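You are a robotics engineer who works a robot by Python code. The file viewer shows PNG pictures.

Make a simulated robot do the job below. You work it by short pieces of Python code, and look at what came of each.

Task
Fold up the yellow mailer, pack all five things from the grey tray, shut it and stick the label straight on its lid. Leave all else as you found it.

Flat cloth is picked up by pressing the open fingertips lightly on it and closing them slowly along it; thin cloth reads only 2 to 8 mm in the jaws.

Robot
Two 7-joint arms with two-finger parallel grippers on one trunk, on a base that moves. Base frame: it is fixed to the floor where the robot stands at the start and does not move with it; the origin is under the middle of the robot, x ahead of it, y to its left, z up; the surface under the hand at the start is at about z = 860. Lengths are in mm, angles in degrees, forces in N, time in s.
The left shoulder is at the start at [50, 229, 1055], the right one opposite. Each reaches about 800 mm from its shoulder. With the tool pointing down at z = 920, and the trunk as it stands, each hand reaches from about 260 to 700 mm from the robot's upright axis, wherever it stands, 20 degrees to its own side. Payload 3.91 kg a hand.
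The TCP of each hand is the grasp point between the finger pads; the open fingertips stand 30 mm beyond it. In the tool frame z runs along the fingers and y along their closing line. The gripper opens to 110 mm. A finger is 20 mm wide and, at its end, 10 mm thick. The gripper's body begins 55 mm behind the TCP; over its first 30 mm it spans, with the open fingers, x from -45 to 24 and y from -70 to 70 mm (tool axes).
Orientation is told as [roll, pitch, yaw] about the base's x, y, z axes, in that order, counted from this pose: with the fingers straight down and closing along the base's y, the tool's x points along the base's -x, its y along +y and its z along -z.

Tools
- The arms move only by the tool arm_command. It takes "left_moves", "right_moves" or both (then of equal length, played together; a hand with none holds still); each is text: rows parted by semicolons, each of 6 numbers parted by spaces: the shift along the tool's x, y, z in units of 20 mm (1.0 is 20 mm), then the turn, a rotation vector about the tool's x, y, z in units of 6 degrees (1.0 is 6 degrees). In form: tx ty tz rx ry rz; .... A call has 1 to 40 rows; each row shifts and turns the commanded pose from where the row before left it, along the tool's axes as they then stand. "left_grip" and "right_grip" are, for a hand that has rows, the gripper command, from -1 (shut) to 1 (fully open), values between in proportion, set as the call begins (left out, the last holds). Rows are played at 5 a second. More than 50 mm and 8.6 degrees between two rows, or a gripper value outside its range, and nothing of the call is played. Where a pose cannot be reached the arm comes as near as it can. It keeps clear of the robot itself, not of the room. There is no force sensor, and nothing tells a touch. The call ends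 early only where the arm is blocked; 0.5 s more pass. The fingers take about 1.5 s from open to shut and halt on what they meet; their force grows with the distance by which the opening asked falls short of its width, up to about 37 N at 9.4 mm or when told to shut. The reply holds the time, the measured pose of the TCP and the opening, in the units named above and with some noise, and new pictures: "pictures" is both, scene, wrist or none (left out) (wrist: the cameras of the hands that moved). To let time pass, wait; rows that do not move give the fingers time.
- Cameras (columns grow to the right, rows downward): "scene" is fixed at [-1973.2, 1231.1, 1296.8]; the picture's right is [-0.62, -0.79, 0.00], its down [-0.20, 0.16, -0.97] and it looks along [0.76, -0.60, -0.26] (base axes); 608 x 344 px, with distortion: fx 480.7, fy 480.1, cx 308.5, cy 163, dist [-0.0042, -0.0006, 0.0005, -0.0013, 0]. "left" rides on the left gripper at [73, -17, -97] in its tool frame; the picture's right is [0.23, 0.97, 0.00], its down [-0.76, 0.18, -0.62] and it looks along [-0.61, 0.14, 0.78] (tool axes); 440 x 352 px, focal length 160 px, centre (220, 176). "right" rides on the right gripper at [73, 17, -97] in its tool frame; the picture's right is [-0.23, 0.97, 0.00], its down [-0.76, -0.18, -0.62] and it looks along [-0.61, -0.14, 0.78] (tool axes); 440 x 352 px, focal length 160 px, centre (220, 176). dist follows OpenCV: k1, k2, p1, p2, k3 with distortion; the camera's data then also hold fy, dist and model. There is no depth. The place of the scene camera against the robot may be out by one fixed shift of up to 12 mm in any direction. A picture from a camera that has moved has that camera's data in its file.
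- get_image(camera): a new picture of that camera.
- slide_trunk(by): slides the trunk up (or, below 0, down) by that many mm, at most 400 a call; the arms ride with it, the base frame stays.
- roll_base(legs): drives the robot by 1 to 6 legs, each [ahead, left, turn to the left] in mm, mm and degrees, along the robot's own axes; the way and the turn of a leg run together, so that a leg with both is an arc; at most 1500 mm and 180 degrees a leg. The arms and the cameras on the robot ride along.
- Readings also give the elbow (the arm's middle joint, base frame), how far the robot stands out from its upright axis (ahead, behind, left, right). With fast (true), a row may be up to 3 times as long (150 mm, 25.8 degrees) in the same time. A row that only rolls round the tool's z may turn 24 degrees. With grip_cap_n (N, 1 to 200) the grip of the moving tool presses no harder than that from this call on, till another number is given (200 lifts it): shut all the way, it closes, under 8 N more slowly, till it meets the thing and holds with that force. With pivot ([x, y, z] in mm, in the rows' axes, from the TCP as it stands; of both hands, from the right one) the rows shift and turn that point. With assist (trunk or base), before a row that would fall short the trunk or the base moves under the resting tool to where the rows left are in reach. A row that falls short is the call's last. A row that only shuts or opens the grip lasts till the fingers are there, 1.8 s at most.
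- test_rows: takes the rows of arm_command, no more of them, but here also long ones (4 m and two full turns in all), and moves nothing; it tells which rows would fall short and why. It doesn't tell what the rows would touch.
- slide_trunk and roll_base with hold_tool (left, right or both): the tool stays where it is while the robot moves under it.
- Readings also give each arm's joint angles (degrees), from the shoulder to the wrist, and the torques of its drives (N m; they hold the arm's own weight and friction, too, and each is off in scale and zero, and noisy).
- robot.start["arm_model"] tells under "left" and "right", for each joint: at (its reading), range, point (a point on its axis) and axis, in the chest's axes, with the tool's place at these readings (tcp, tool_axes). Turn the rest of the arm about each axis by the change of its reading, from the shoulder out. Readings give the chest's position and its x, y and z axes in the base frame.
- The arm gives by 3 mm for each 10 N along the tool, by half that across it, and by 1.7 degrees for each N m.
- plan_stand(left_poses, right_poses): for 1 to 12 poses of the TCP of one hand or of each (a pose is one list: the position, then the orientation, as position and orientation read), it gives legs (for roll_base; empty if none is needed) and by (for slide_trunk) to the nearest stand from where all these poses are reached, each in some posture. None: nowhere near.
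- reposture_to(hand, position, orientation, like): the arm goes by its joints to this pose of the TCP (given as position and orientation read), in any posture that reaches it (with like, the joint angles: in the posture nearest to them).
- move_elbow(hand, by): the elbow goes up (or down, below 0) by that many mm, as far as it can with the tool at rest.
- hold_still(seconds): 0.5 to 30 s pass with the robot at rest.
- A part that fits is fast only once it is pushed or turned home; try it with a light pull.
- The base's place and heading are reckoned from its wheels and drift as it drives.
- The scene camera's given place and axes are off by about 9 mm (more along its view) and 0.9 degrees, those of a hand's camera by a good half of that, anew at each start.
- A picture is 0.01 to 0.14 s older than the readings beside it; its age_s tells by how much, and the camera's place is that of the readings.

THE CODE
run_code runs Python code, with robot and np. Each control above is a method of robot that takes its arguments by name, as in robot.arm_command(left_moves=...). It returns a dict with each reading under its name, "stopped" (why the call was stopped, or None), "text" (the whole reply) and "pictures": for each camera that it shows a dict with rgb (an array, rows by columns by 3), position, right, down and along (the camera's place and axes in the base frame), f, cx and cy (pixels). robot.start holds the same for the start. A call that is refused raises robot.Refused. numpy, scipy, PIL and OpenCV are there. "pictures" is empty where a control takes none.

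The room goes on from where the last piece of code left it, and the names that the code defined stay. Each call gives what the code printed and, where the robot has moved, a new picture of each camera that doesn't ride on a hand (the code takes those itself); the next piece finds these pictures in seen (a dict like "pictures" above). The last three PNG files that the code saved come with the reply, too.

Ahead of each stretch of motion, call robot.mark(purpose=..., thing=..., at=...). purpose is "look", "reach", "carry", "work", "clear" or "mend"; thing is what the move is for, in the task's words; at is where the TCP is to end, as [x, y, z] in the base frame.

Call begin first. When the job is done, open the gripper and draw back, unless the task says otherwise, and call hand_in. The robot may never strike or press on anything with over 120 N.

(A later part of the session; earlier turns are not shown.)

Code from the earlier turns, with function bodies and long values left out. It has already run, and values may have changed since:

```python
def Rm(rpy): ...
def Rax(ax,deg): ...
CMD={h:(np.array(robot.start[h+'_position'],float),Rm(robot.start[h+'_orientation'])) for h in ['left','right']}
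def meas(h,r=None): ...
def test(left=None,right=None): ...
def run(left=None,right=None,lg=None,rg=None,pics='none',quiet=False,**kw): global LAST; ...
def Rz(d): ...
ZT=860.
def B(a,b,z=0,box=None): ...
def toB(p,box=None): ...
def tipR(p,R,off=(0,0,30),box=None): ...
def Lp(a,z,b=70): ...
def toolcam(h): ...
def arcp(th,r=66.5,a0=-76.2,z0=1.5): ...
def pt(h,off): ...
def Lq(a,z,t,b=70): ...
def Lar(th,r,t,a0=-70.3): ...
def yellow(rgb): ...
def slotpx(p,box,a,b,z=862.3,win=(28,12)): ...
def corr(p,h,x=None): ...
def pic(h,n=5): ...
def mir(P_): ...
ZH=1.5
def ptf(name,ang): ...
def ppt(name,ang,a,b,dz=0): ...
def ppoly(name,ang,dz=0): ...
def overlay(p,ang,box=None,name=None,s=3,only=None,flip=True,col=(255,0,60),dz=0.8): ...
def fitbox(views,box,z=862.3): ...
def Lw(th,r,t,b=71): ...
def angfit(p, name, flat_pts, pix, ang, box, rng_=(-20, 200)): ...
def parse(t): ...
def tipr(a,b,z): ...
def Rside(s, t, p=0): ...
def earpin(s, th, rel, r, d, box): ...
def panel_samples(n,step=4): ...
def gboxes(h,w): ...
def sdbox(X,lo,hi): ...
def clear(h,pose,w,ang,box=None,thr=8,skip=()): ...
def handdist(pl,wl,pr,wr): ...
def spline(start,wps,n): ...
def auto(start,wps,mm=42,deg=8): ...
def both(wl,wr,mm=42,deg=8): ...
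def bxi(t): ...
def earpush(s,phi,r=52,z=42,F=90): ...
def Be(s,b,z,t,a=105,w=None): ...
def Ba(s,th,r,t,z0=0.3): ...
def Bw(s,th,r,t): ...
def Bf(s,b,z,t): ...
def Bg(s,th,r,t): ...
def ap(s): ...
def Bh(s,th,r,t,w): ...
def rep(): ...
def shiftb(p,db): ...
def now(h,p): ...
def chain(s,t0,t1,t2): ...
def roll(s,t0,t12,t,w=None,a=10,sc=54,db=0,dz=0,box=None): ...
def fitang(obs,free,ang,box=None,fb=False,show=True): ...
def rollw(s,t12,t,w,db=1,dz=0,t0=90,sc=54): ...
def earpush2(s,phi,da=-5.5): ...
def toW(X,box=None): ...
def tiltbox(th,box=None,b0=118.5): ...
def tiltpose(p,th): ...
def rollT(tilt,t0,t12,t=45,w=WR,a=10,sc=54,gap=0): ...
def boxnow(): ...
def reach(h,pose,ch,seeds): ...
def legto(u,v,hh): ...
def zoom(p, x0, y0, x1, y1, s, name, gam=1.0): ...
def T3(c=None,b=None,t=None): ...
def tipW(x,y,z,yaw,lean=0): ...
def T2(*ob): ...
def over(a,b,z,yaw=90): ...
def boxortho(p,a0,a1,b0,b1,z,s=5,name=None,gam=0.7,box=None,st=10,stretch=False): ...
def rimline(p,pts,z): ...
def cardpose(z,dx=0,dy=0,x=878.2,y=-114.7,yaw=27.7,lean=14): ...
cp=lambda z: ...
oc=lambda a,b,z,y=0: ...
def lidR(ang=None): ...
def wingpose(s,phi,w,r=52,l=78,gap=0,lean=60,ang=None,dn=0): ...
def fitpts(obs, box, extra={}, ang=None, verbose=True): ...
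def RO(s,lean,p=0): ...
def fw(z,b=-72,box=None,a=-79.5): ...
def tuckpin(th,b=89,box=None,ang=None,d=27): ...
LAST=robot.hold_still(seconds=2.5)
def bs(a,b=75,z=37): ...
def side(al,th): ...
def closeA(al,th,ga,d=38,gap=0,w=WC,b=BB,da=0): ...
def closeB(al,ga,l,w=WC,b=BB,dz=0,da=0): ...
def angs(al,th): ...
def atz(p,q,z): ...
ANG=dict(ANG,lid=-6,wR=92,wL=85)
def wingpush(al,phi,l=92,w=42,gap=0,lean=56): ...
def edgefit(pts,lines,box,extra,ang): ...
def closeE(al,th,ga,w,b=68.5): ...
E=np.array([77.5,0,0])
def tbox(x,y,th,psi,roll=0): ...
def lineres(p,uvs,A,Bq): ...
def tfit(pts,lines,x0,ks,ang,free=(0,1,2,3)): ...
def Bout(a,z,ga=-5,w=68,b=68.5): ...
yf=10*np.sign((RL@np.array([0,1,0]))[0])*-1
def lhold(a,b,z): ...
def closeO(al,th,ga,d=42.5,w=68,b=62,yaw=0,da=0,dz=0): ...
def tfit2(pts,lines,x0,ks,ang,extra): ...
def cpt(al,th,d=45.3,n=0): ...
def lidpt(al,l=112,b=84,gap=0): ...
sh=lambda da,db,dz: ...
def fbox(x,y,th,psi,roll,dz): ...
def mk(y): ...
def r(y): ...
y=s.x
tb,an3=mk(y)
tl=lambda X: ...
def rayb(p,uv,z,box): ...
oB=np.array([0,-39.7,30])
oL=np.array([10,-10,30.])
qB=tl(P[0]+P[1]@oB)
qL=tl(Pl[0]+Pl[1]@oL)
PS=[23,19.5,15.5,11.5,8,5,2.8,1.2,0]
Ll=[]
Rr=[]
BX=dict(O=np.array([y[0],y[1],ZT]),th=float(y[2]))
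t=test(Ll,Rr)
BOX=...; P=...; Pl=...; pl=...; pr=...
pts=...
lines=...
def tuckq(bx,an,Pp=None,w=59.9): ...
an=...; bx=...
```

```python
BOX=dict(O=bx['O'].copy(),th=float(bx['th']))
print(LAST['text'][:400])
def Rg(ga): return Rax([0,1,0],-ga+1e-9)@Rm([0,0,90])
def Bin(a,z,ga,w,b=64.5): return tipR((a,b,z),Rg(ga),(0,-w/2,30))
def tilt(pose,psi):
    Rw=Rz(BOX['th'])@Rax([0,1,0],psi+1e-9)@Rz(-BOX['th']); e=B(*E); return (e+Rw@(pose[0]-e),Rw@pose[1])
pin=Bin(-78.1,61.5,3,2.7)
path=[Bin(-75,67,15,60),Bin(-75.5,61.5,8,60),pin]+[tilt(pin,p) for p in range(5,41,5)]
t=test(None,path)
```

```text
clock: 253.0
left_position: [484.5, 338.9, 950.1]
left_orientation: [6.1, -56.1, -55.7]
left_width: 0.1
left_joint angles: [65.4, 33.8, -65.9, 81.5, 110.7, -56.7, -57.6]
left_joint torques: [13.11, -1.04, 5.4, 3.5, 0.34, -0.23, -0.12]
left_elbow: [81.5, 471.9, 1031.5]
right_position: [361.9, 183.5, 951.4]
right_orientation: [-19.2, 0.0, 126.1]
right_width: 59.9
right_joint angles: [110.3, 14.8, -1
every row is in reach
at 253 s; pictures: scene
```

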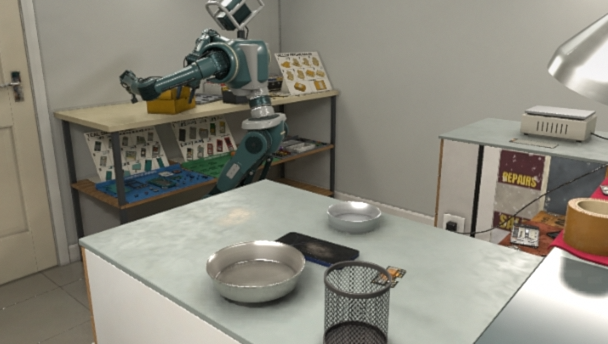

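```python
P0=CMD['right']; off=P0[0]-meas('right')[0]; print(off.round(1))
Rr=[Bin(-74,69.5,17,60),Bin(-74.6,65.5,13,60),Bin(-75.2,61.5,9,60)]
Rr=[(p[0]+off*0.5,p[1]) for p in Rr]
L0=CMD['left']; c0=toB(L0[0]+L0[1]@np.array([0,0,30.])); print(c0.round(1))
def lsh(da,db,dz): return (L0[0]+Rz(BOX['th'])@np.array([da,db,dz],float),L0[1])
RL=RO(1,56,0)
Ll=[L0,L0,L0,lsh(7,1,4),lsh(14,5,12)]
Ll+=auto(Ll[-1],[tipR((85,118,108),RL),tipR((15,150,122),RL)])
for q in Ll: print(toB(q[0]+q[1]@np.array([0,0,30])).round(1),clear('left',q,0,an,thr=6)[:3],round(handdist(q,0,Rr[-1],60)))
print([round(handdist(Ll[-1],0,tilt(pin,p),3)) for p in range(0,41,10)])
robot.mark(purpose='mend',thing='front wall of the yellow mailer',at=Rr[-1][0].round().tolist())
run(Ll,Rr)
pl=pic('left'); pr=pic('right'); P=meas('right'); Pl=meas('left')
an4=dict(an,K=85.5,lid=180-85.5-15.8,T=102)
overlay(pr,an4,BOX,'r.png'); overlay(pl,an4,BOX,'l.png')
```

```text
[ 0.6 -1.2 -0.6]
[89.  85.  71.2]
[89.  85.  71.2] [('K', 'f-0', -0.2), ('K', 'f-1', 1.7), ('lid', 'f-0', -0.2)] 65
[89.  85.  71.2] [('K', 'f-0', -0.2), ('K', 'f-1', 1.7), ('lid', 'f-0', -0.2)] 65
[89.  85.  71.2] [('K', 'f-0', -0.2), ('K', 'f-1', 1.7), ('lid', 'f-0', -0.2)] 65
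[96.  86.  75.2] [('K', 'f-1', 5.6), ('lid', 'f-1', 5.9)] 72
[103.   90.   83.2] [] 80
[ 93.5 109.1 101.4] [] 87
[ 69.4 129.3 114.1] [] 84
[ 36.  144.8 121. ] [] 80
[ 15. 150. 122.] [] 68
[44, 48, 57, 71, 71]
left t=255.3 [389.8 344.9 999.6] [-2.0, -56.0, -49.6] w 0.1 err [-0.9 -2.7  0.8] [-0.7  0.9 -0.9] q [66, 51, -62, 101, 117, -60, -49]
right t=255.3 [365.4 184.7 946. ] [-8.7, -0.2, 129.2] w 59.8 err [-0.1  2.1 -0.1] [-0.   0.4 -0.4] q [108, 17, -107, 117, 92, -73, 6]
at 255 s; pictures: scene, r.png, l.png
```

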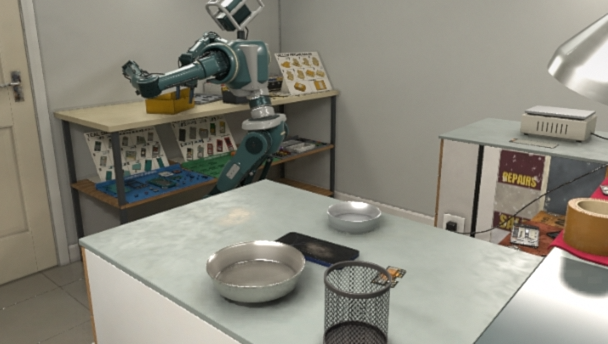

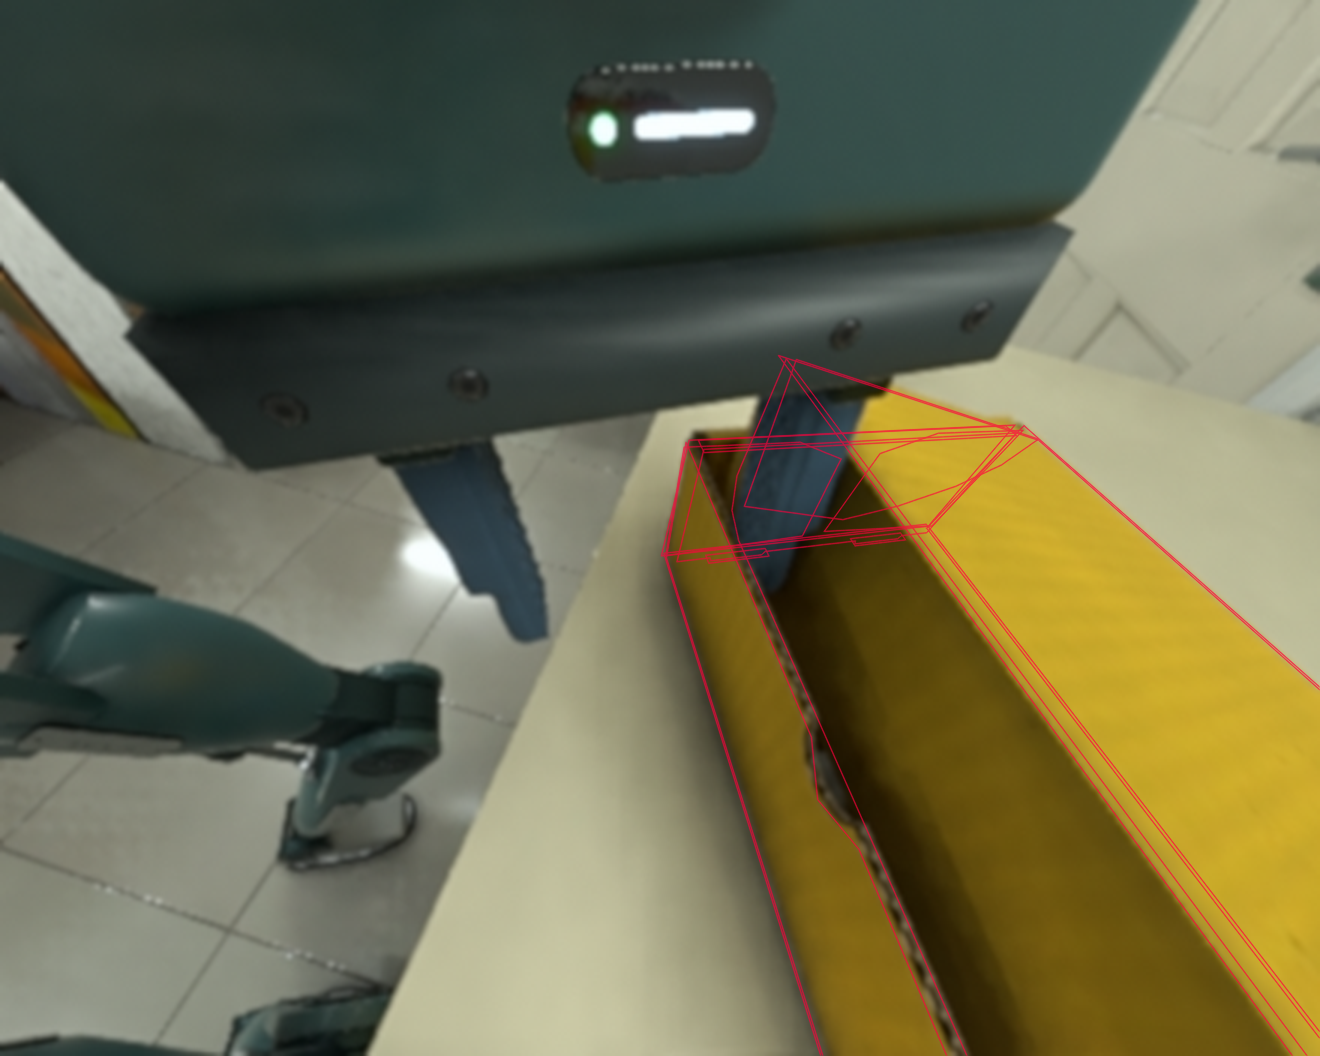

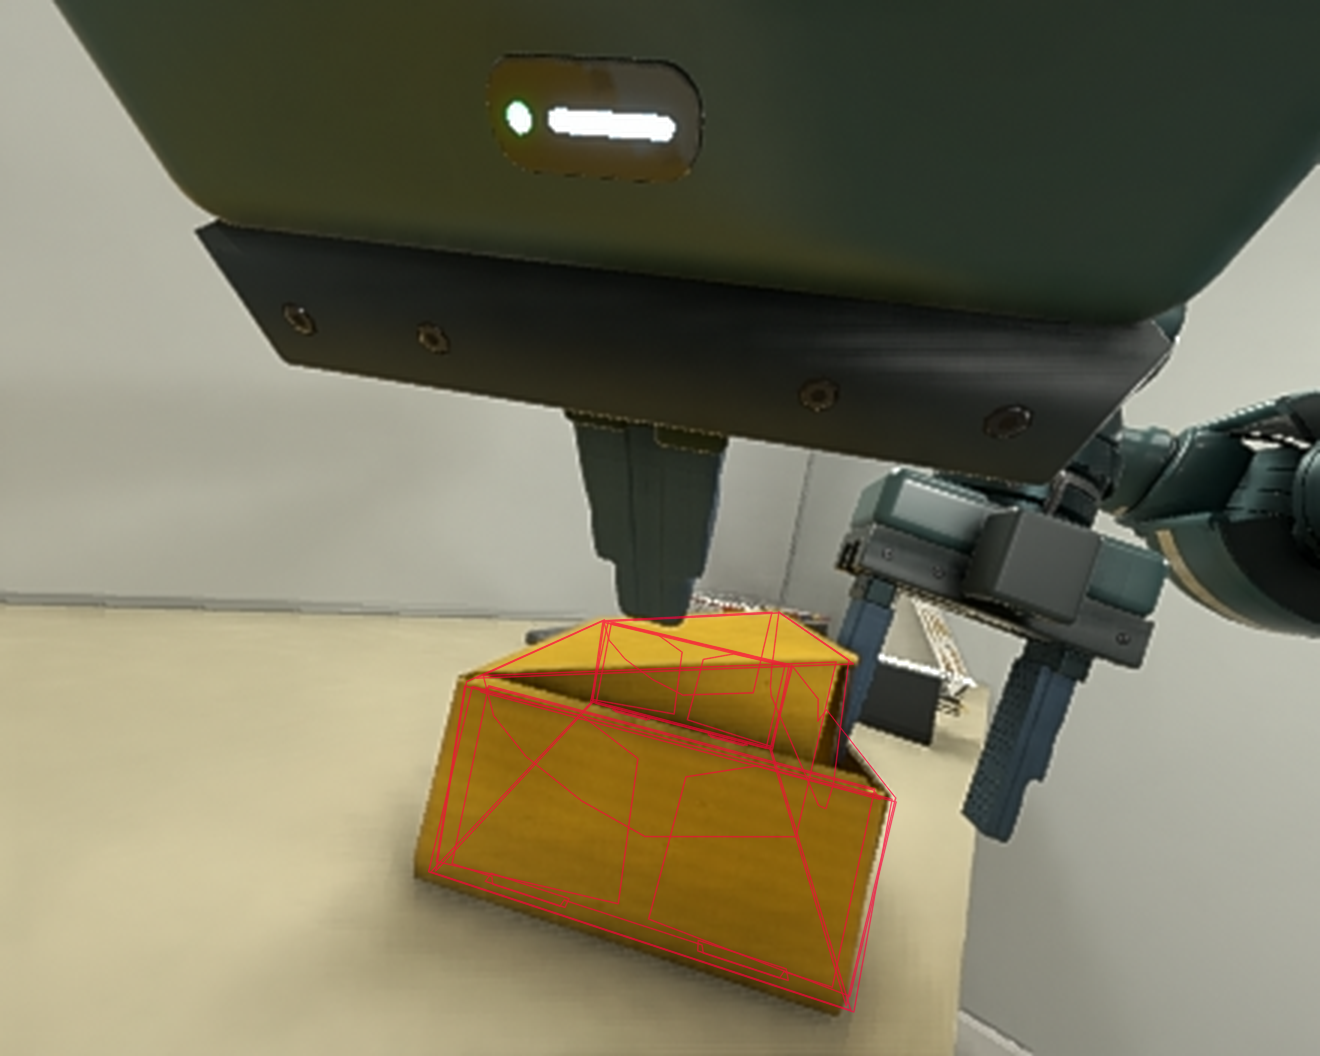

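```python
CMD['left']=meas('left')
pts=[(pl,(460,679),'oL',(77.5,188,-1.35)),(pl,(414,877),'oL',(77.5,117,-1.35)),(pl,(838,1014),'oL',(-77.5,117,-1.35)),(pl,(885,800),'oL',(-77.5,188,-1.35)),(pr,(694,435),'F',(-146,115.3,0))]
lines=[(pr,[(722,505),(790,670),(880,880),(962,1052)],'F',(-146,-115,0),(-146,115,0)),(pr,[(850,460),(1050,750),(1270,1052)],'T',(294,-85,-1.35),(294,85,-1.35))]
bx,an5=tfit2(pts,lines,[*BOX['O'][:2],BOX['th'],78],['lid'],dict(an4),lambda b,a:np.zeros(1))
qi=toB(P[0]+P[1]@np.array([0,-30,30.]),bx); print('B in',qi.round(1), 'wall inner',ppt('F',an5,-136,64,1.35).round(1))
BOX=dict(O=bx['O'].copy(),th=float(bx['th']))
offw=CMD['right'][0]-P[0]
def Bin2(a,z,ga,w): 
    p=Bin(a,z,ga,w,qi[1]); return (p[0]+offw,p[1])
Rr=[Bin2(qi[0]-0.3,61.5,7,36),Bin2(qi[0]-0.8,61.5,5,20),Bin2(qi[0]-1.2,61.5,3.5,8),Bin2(qi[0]-1.2,61.5,3,2.7)]
Rr+=[Rr[-1]]
robot.mark(purpose='mend',thing='front wall of the yellow mailer',at=Rr[-1][0].round().tolist())
run(None,Rr,rg=0)
pl=pic('left'); pr=pic('right'); P=meas('right')
overlay(pr,an5,BOX,'r.png',only=('F','oL','K')); overlay(pl,an5,BOX,'l.png',only=('F','oL','K'))
```

```text
fit [492.8 206.1  39.2  80.3] rel [3.4 0.8 0. ] -0.4 alpha 14.2 
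res [ 0.1 -1.2 -0.   1.1 -1.7 -1.7  0.6  0.8  0.  -1.6 -0.  -1.  -1.2  1.1
  0.6 -1.1  0.4  0. ]
B in [-78.1  64.   60.9] wall inner [-78.   64.   61.3]
right t=256.7 [389.3 202.5 952.3] [-2.9, 0.2, 129.0] w 2.3 err [0.6 0.8 0.8] [-0.2 -0.  -0.2] q [106, 17, -105, 107, 99, -76, -5]
at 257 s; pictures: scene, r.png, l.png
```

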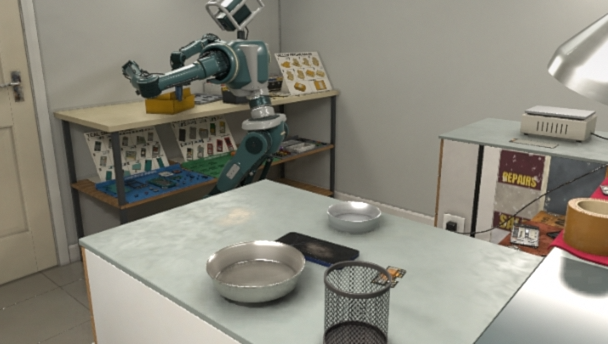

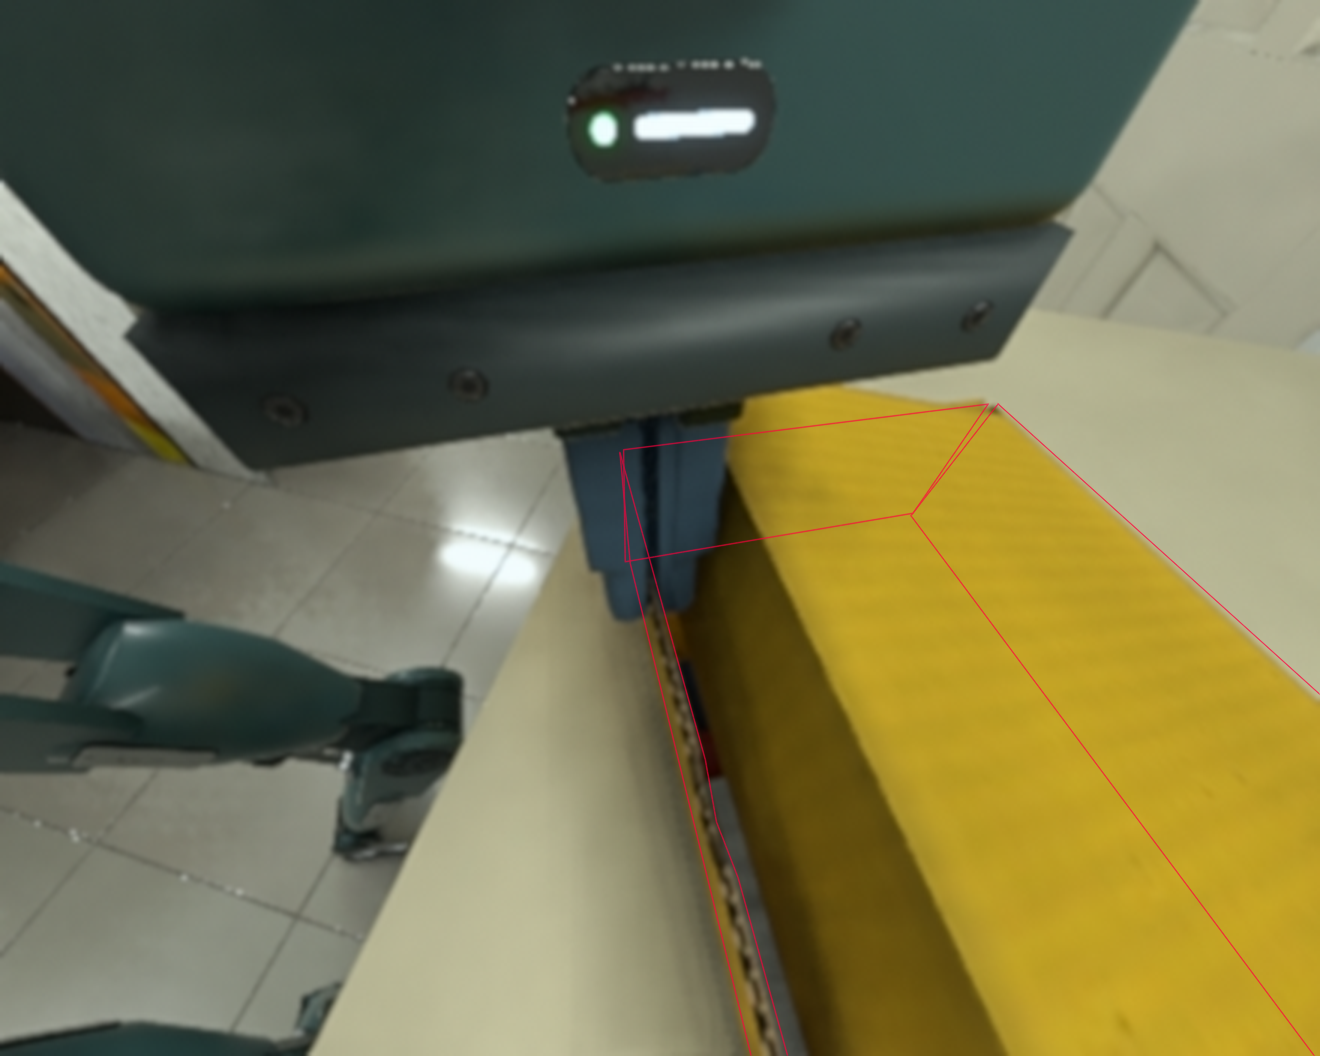

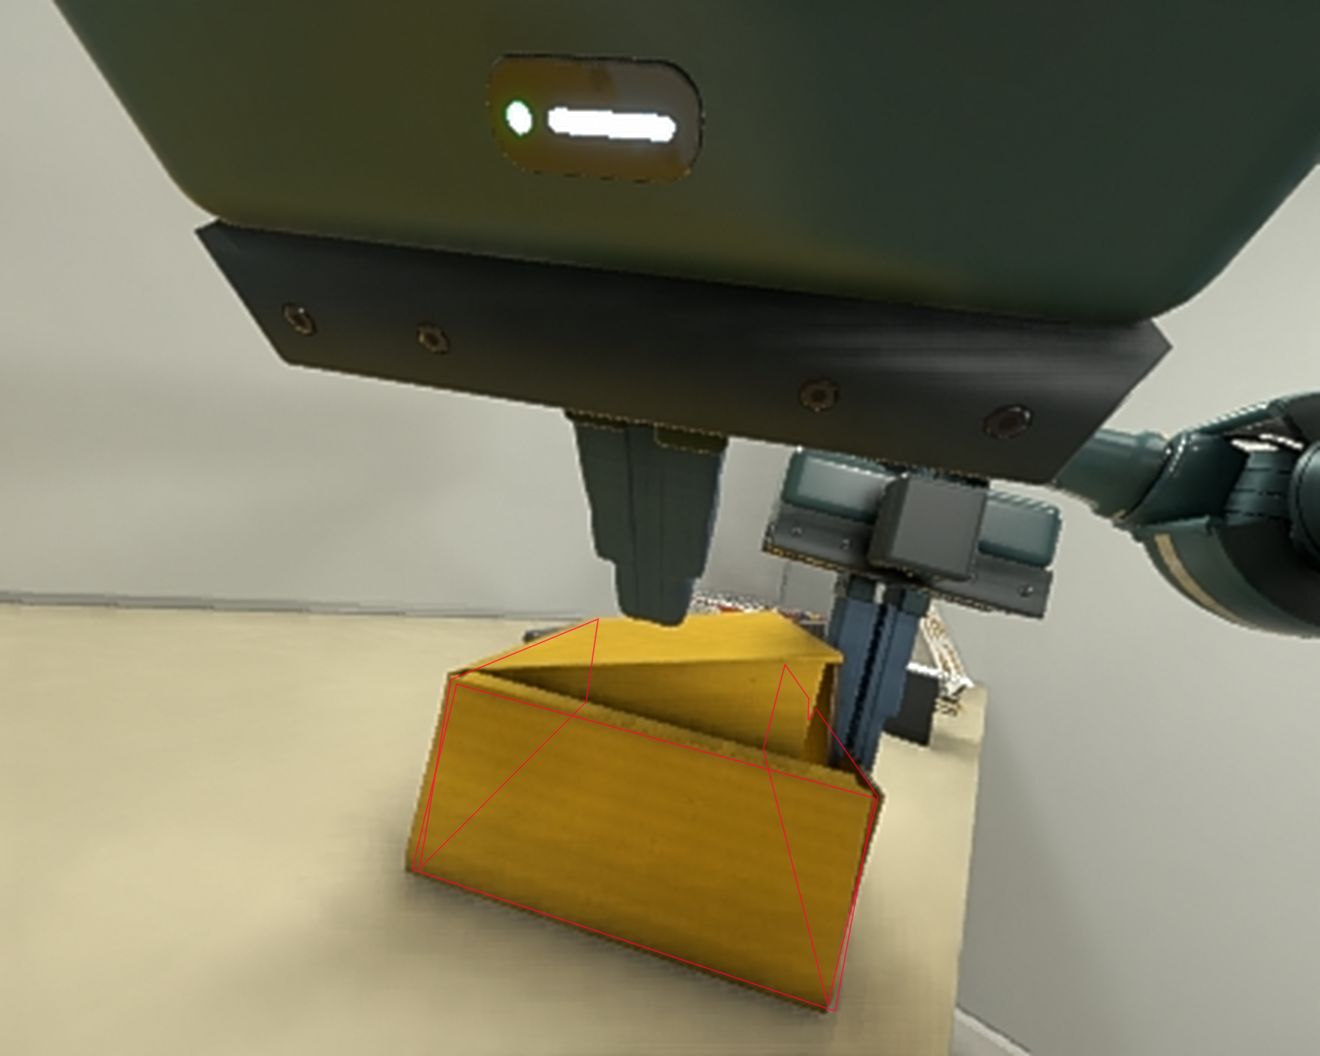

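```python
PIN=CMD['right']; E=np.array([78.5,0,0])
Rr=[tilt(PIN,p) for p in (2,6,11,16,21,25,28.5,31)]
t=test(None,Rr)
robot.mark(purpose='mend',thing='yellow mailer, tipped so the contents slide back',at=Rr[-1][0].round().tolist())
run(None,Rr)
pl=pic('left'); pr=pic('right'); P=meas('right')
tb=dict(O=B(*E)-Rz(BOX['th'])@Rax([0,1,0],31)@E,th=BOX['th'],R=Rz(BOX['th'])@Rax([0,1,0],31))
zoom(pr,560,520,960,1056,2,'r.png',0.55); overlay(pl,an5,tb,'l.png',only=('F','oL','K'))
```

```text
every row is in reach
right t=258.6 [ 442.8  248.6 1021.9] [28.2, 0.1, 128.7] w 2.4 err [-0.4  2.5  0.1] [-0.2  0.1 -0.5] q [100, 5, -98, 59, 125, -107, -35]
at 259 s; pictures: scene, r.png, l.png
```

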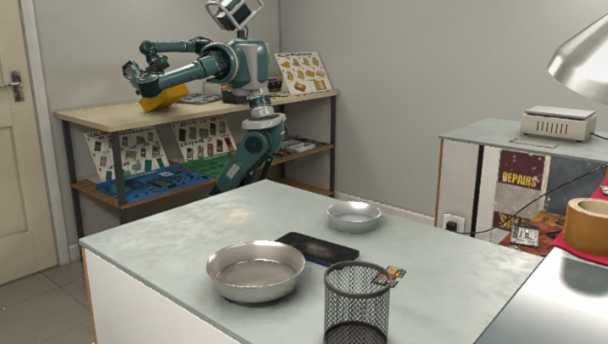

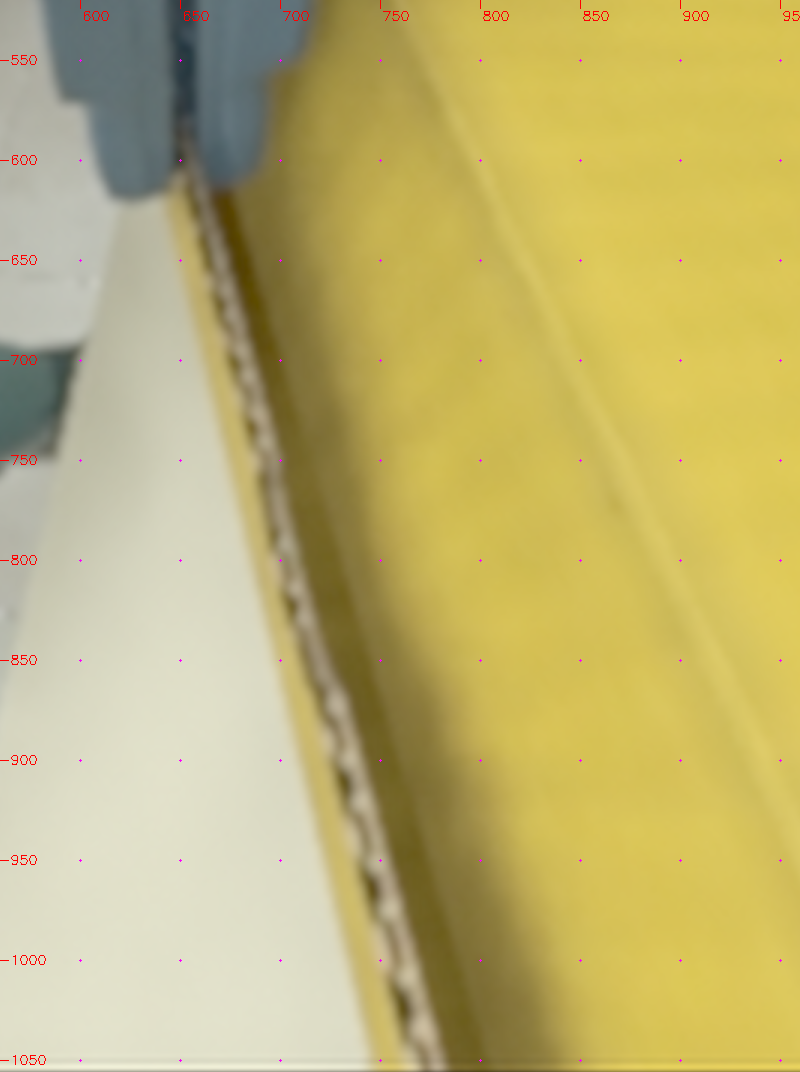

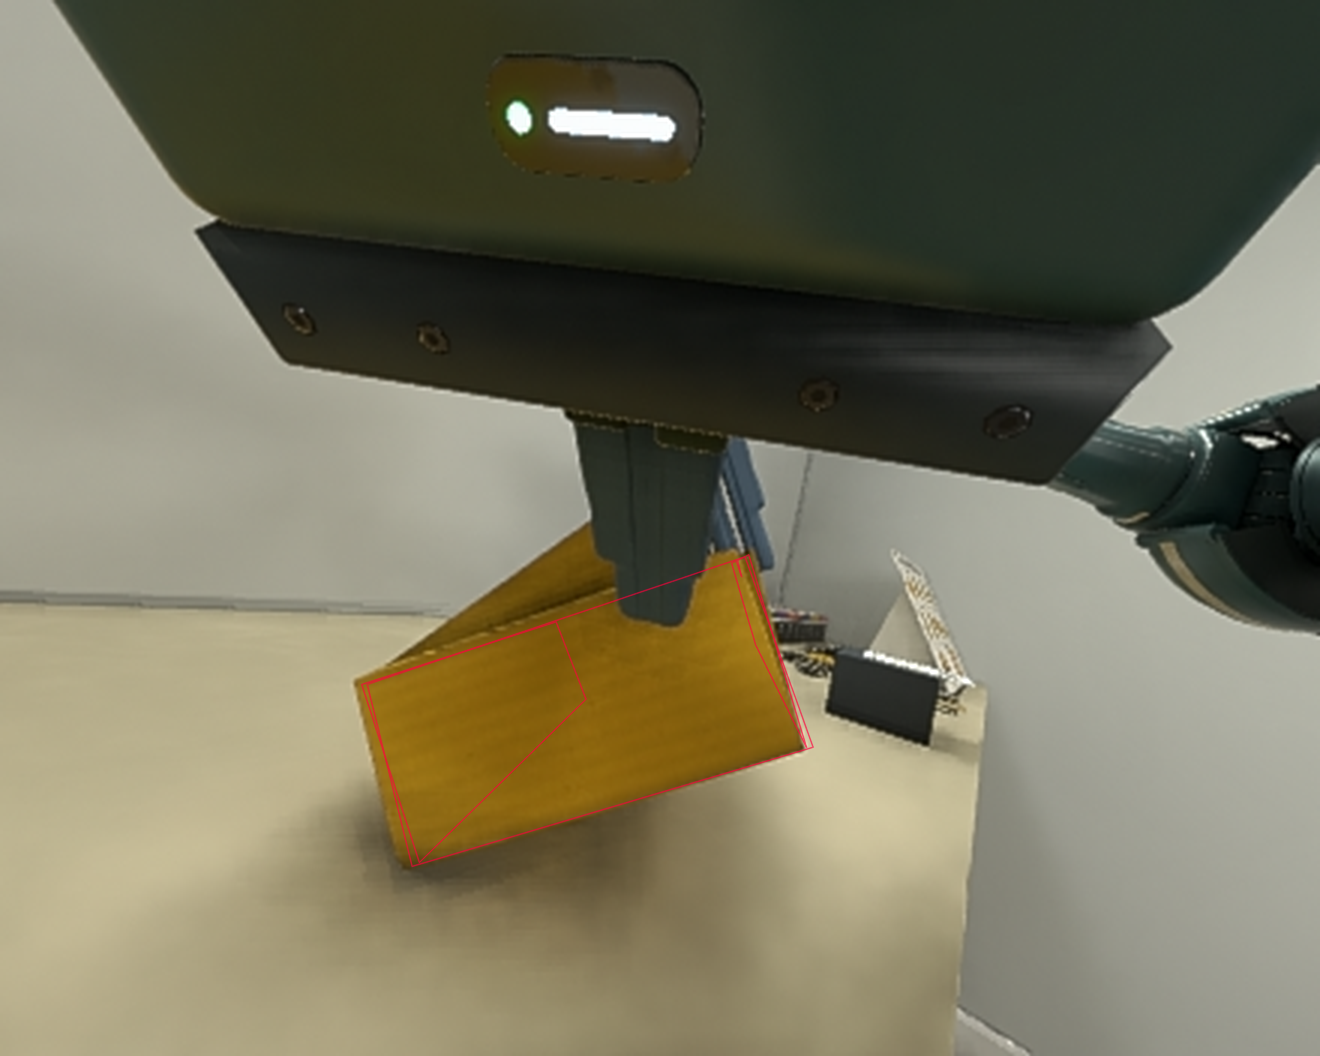

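```python
Rr=[tilt(PIN,p) for p in (28,23,17.5,12,7.5,4,1.5,0)]
RL=RO(1,56,0)
HK=np.array([81,0,71.6])
hov=lhold(*lidpt(15,92,87,5))
La=spline(CMD['left'],[lhold(*lidpt(15,85,118,22)),hov],4)
Lall=[CMD['left']]*6+La; Rall=Rr+[Rr[-1]]*2
print([round(handdist(q,0,p,3)) for q,p in zip(Lall,Rall)])
for q in La: print(toB(q[0]+q[1]@np.array([10,yf,30])).round(1),clear('left',q,0,an5,thr=8))
robot.mark(purpose='mend',thing='yellow mailer, back down on its base',at=Rr[-1][0].round().tolist())
run(Lall,Rall)
pl=pic('left'); pr=pic('right'); P=meas('right'); Pl=meas('left')
overlay(pr,an5,BOX,'r.png',only=('F','oL','K','lid','T')); overlay(pl,an5,BOX,'l.png',only=('F','oL','K','lid'))
```

```text
[71, 63, 56, 50, 46, 43, 32, 22, 14, 10]
[  3.1 137.1 116. ] []
[  4.6 116.1 116.1] []
[ -0.9  96.4 108.3] []
[ -6.2  87.  101.5] [('lid', 'f-0', 7.6)]
left t=261.1 [429.6 291.2 987.5] [0.2, -56.2, -50.9] w 0.1 err [1.1 0.3 0.9] [-0.1 -0.2  0.1] q [66, 42, -66, 102, 107, -54, -41]
right t=261.1 [389.3 203.  951.5] [-2.6, -0.1, 129.0] w 2.3 err [ 0.6  1.3 -0. ] [-0.2  0.4 -0.2] q [107, 17, -106, 107, 100, -74, -6]
at 261 s; pictures: scene, r.png, l.png
```

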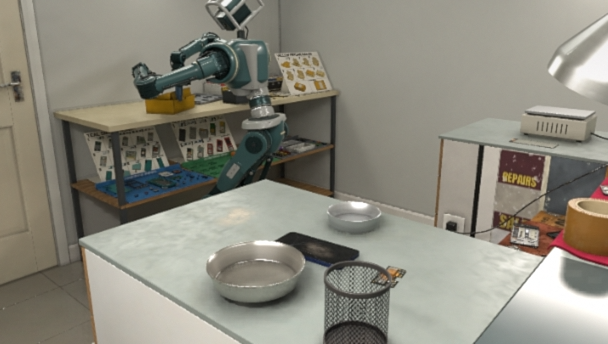

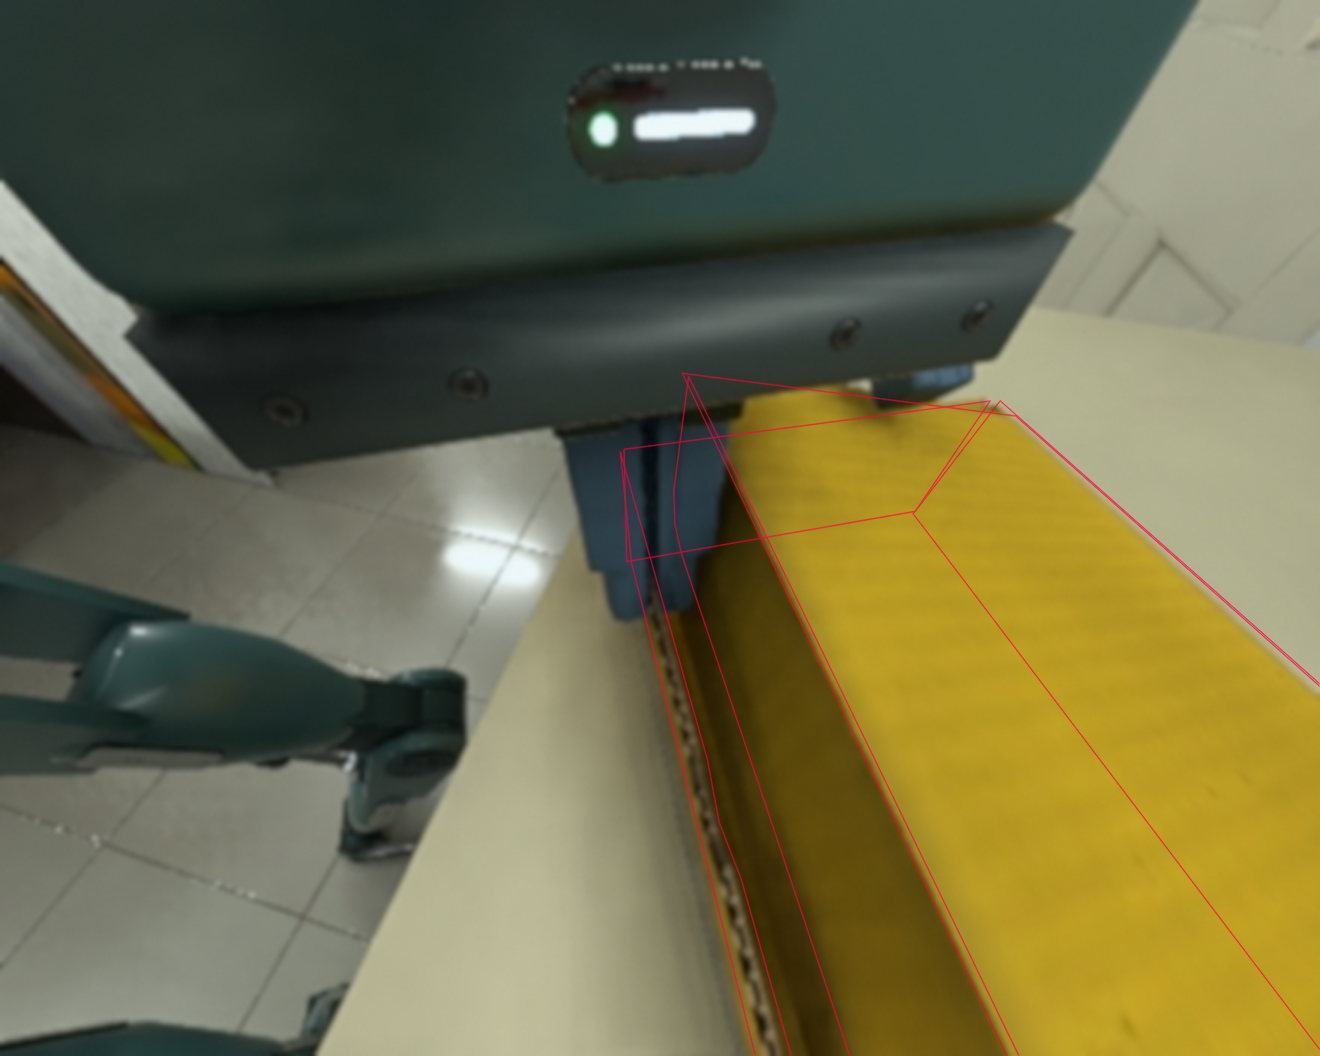

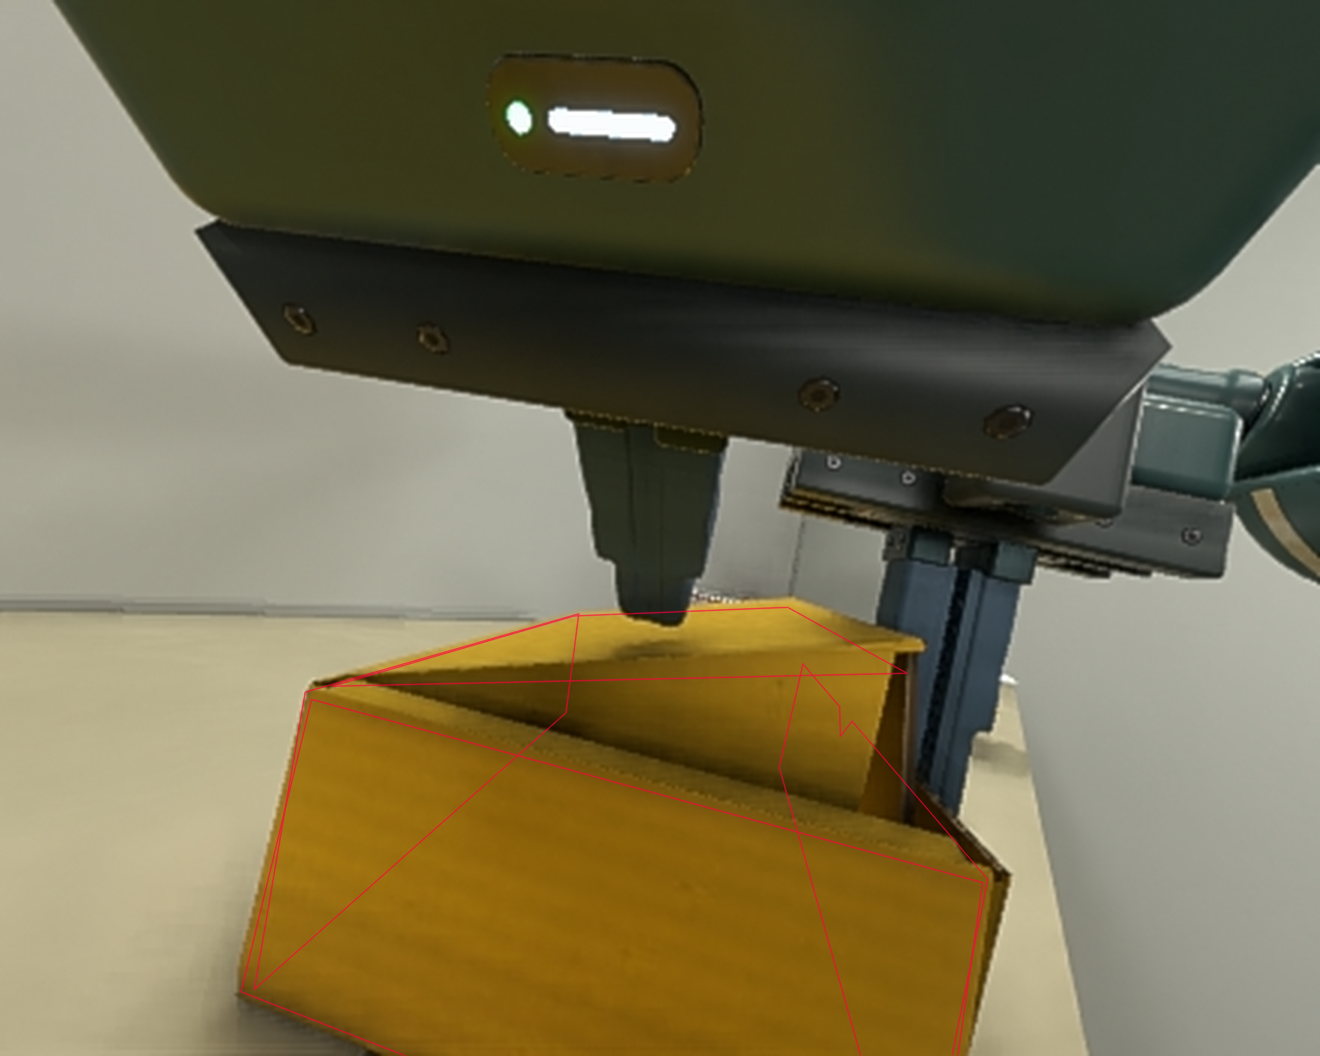

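```python
robot.mark(purpose='work',thing='lid of the yellow mailer',at=lhold(*lidpt(0,92,87))[0].round().tolist())
run([lhold(*lidpt(15,92,87,0.5)),lhold(*lidpt(13.3,92,87,0))],None)
P=meas('right'); offw=CMD['right'][0]-P[0]
qi=toB(P[0]+P[1]@np.array([0,-1.2,30.])); print('B in',qi.round(1))
a0=qi[0]
Rr=[Bin2(a0+3,61.5,7,10),Bin2(a0+3.3,63,11,10),Bin2(a0+3.2,67,14,10),Bin2(a0+2.6,72,16,10),Bin2(a0+0.5,78,17,10),Bin2(a0-7,85,17,10),Bin2(a0-18,96,15,10),Bin2(a0-28,108,12,10)]
ALS=[13.2,13,12.8,12.6,12.4,12.2,11.5,9.5]
Ll=[lhold(*lidpt(a,92,87)) for a in ALS]
print([round(handdist(q,0,p,10)) for q,p in zip(Ll,Rr)])
run(Ll,Rr,rg=10)
pl=pic('left'); pr=pic('right'); P=meas('right'); Pl=meas('left')
an6=dict(an5,K=87,lid=180-87-9.5,T=92)
overlay(pr,an6,BOX,'r.png',only=('F','oL','K','lid','T')); overlay(pl,an6,BOX,'l.png',only=('F','oL','K','lid'))
```

```text
left t=261.8 [428.5 289.5 981.5] [0.8, -56.7, -51.2] w 0.1 err [ 1.5 -0.1  2.4] [-0.3 -0.8  0.3] q [66, 42, -67, 102, 108, -52, -42]
B in [-79.7  63.1  61.5]
[14, 14, 14, 16, 19, 19, 21, 29]
left t=263.8 [425.3 287.7 972.9] [0.5, -56.4, -50.9] w 0.1 err [-0.7 -1.1 -0.3] [-0.1 -0.5  0.3] q [65, 43, -68, 103, 107, -52, -42]
right t=263.8 [361.4 182.5 996.5] [-11.8, 0.1, 128.7] w 10.6 err [1.  3.9 0.1] [-0.2  0.1 -0.5] q [115, 18, -103, 119, 97, -75, 6]
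at 264 s; pictures: scene, r.png, l.png
```

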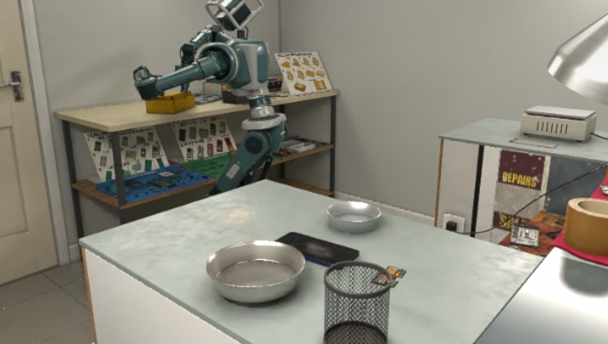

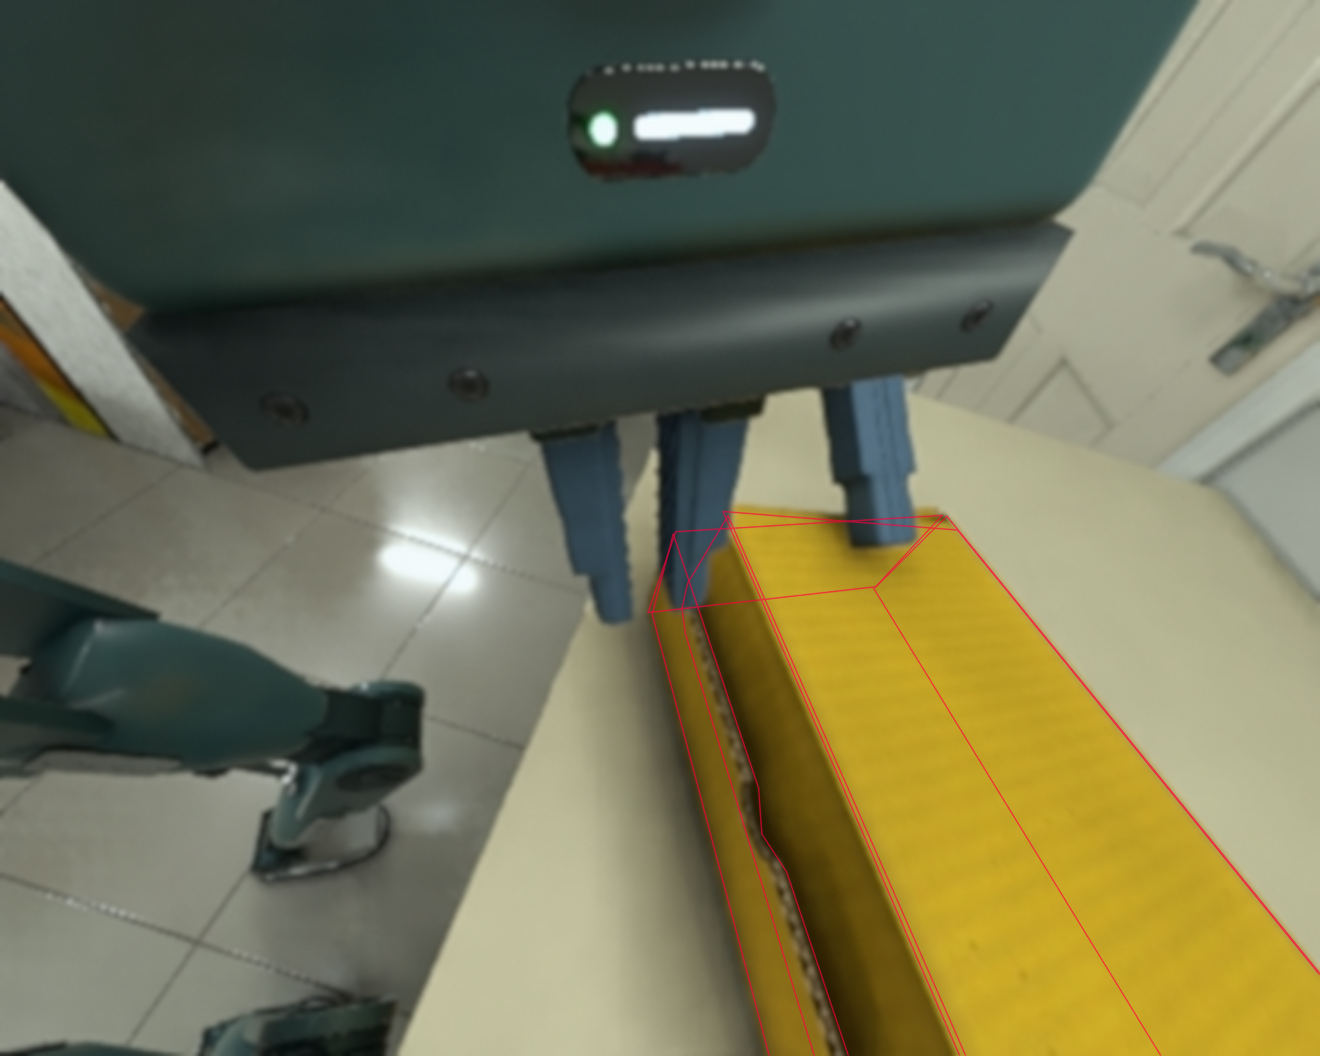

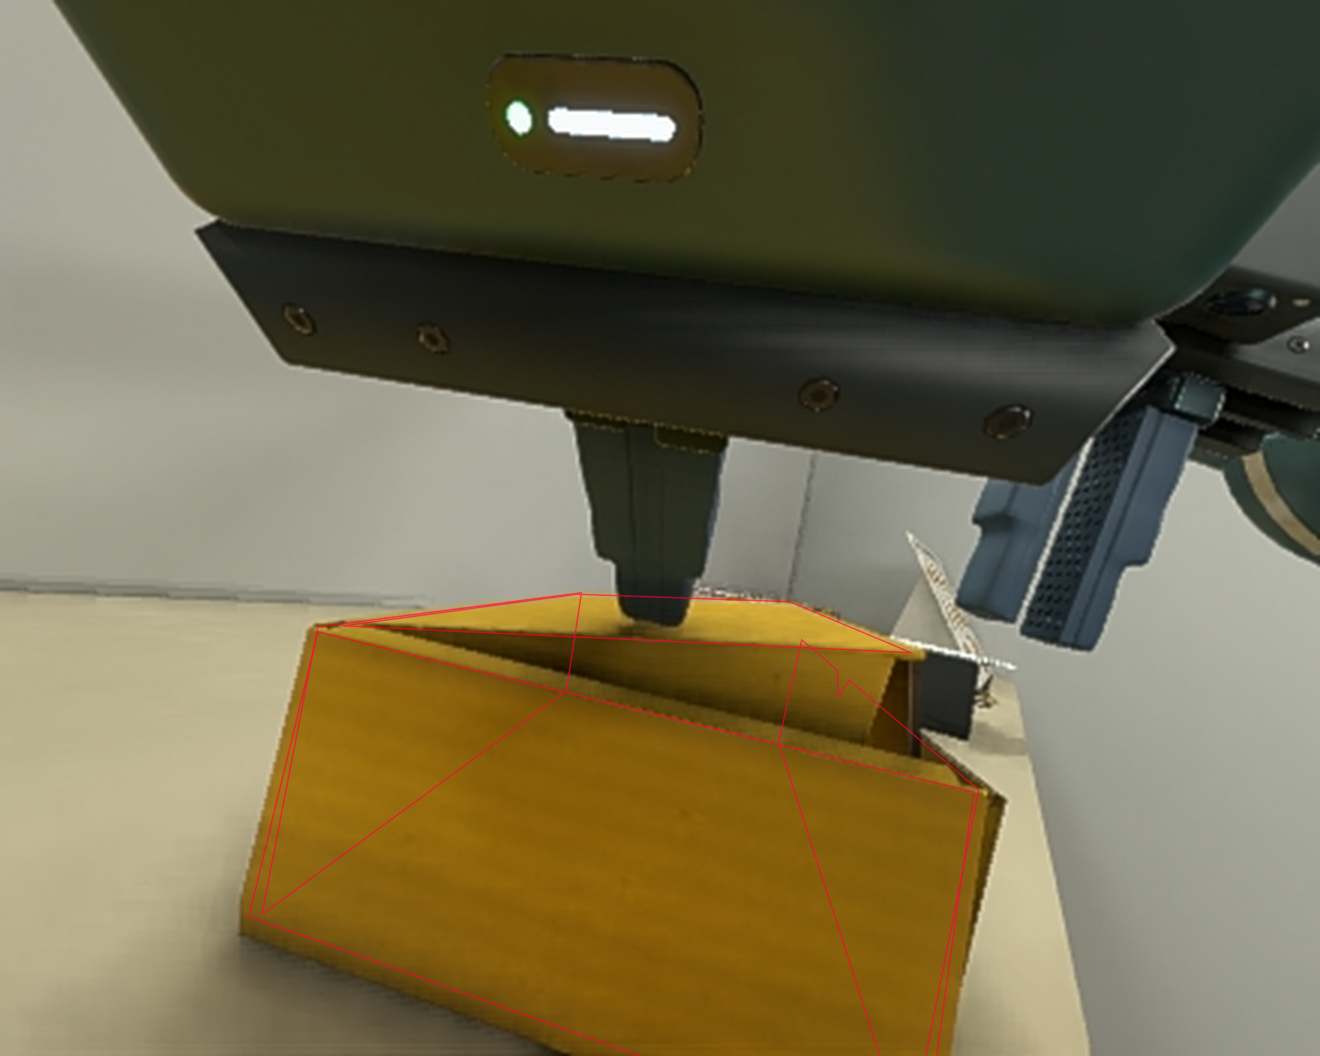

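```python
Ll=[lhold(*lidpt(a,92,87)) for a in (7,4.3,2,0.3,-1,-1.7)]
run(Ll,None)
pl=pic('left'); pr=pic('right'); Pl=meas('left')
print(toB(Pl[0]+Pl[1]@np.array([10,yf,30])).round(1))
zoom(pr,600,440,1320,1056,1.6,'r.png',0.8); zoom(pl,220,500,1120,1056,1.4,'l.png',0.8)
```

```text
left t=265.2 [424.7 287.3 956.3] [0.7, -56.4, -51.2] w 0.1 err [-0.1 -0.5  1. ] [-0.1 -0.6  0.2] q [63, 43, -68, 102, 107, -51, -44]
[-11.2  86.5  71.3]
at 265 s; pictures: scene, r.png, l.png
```

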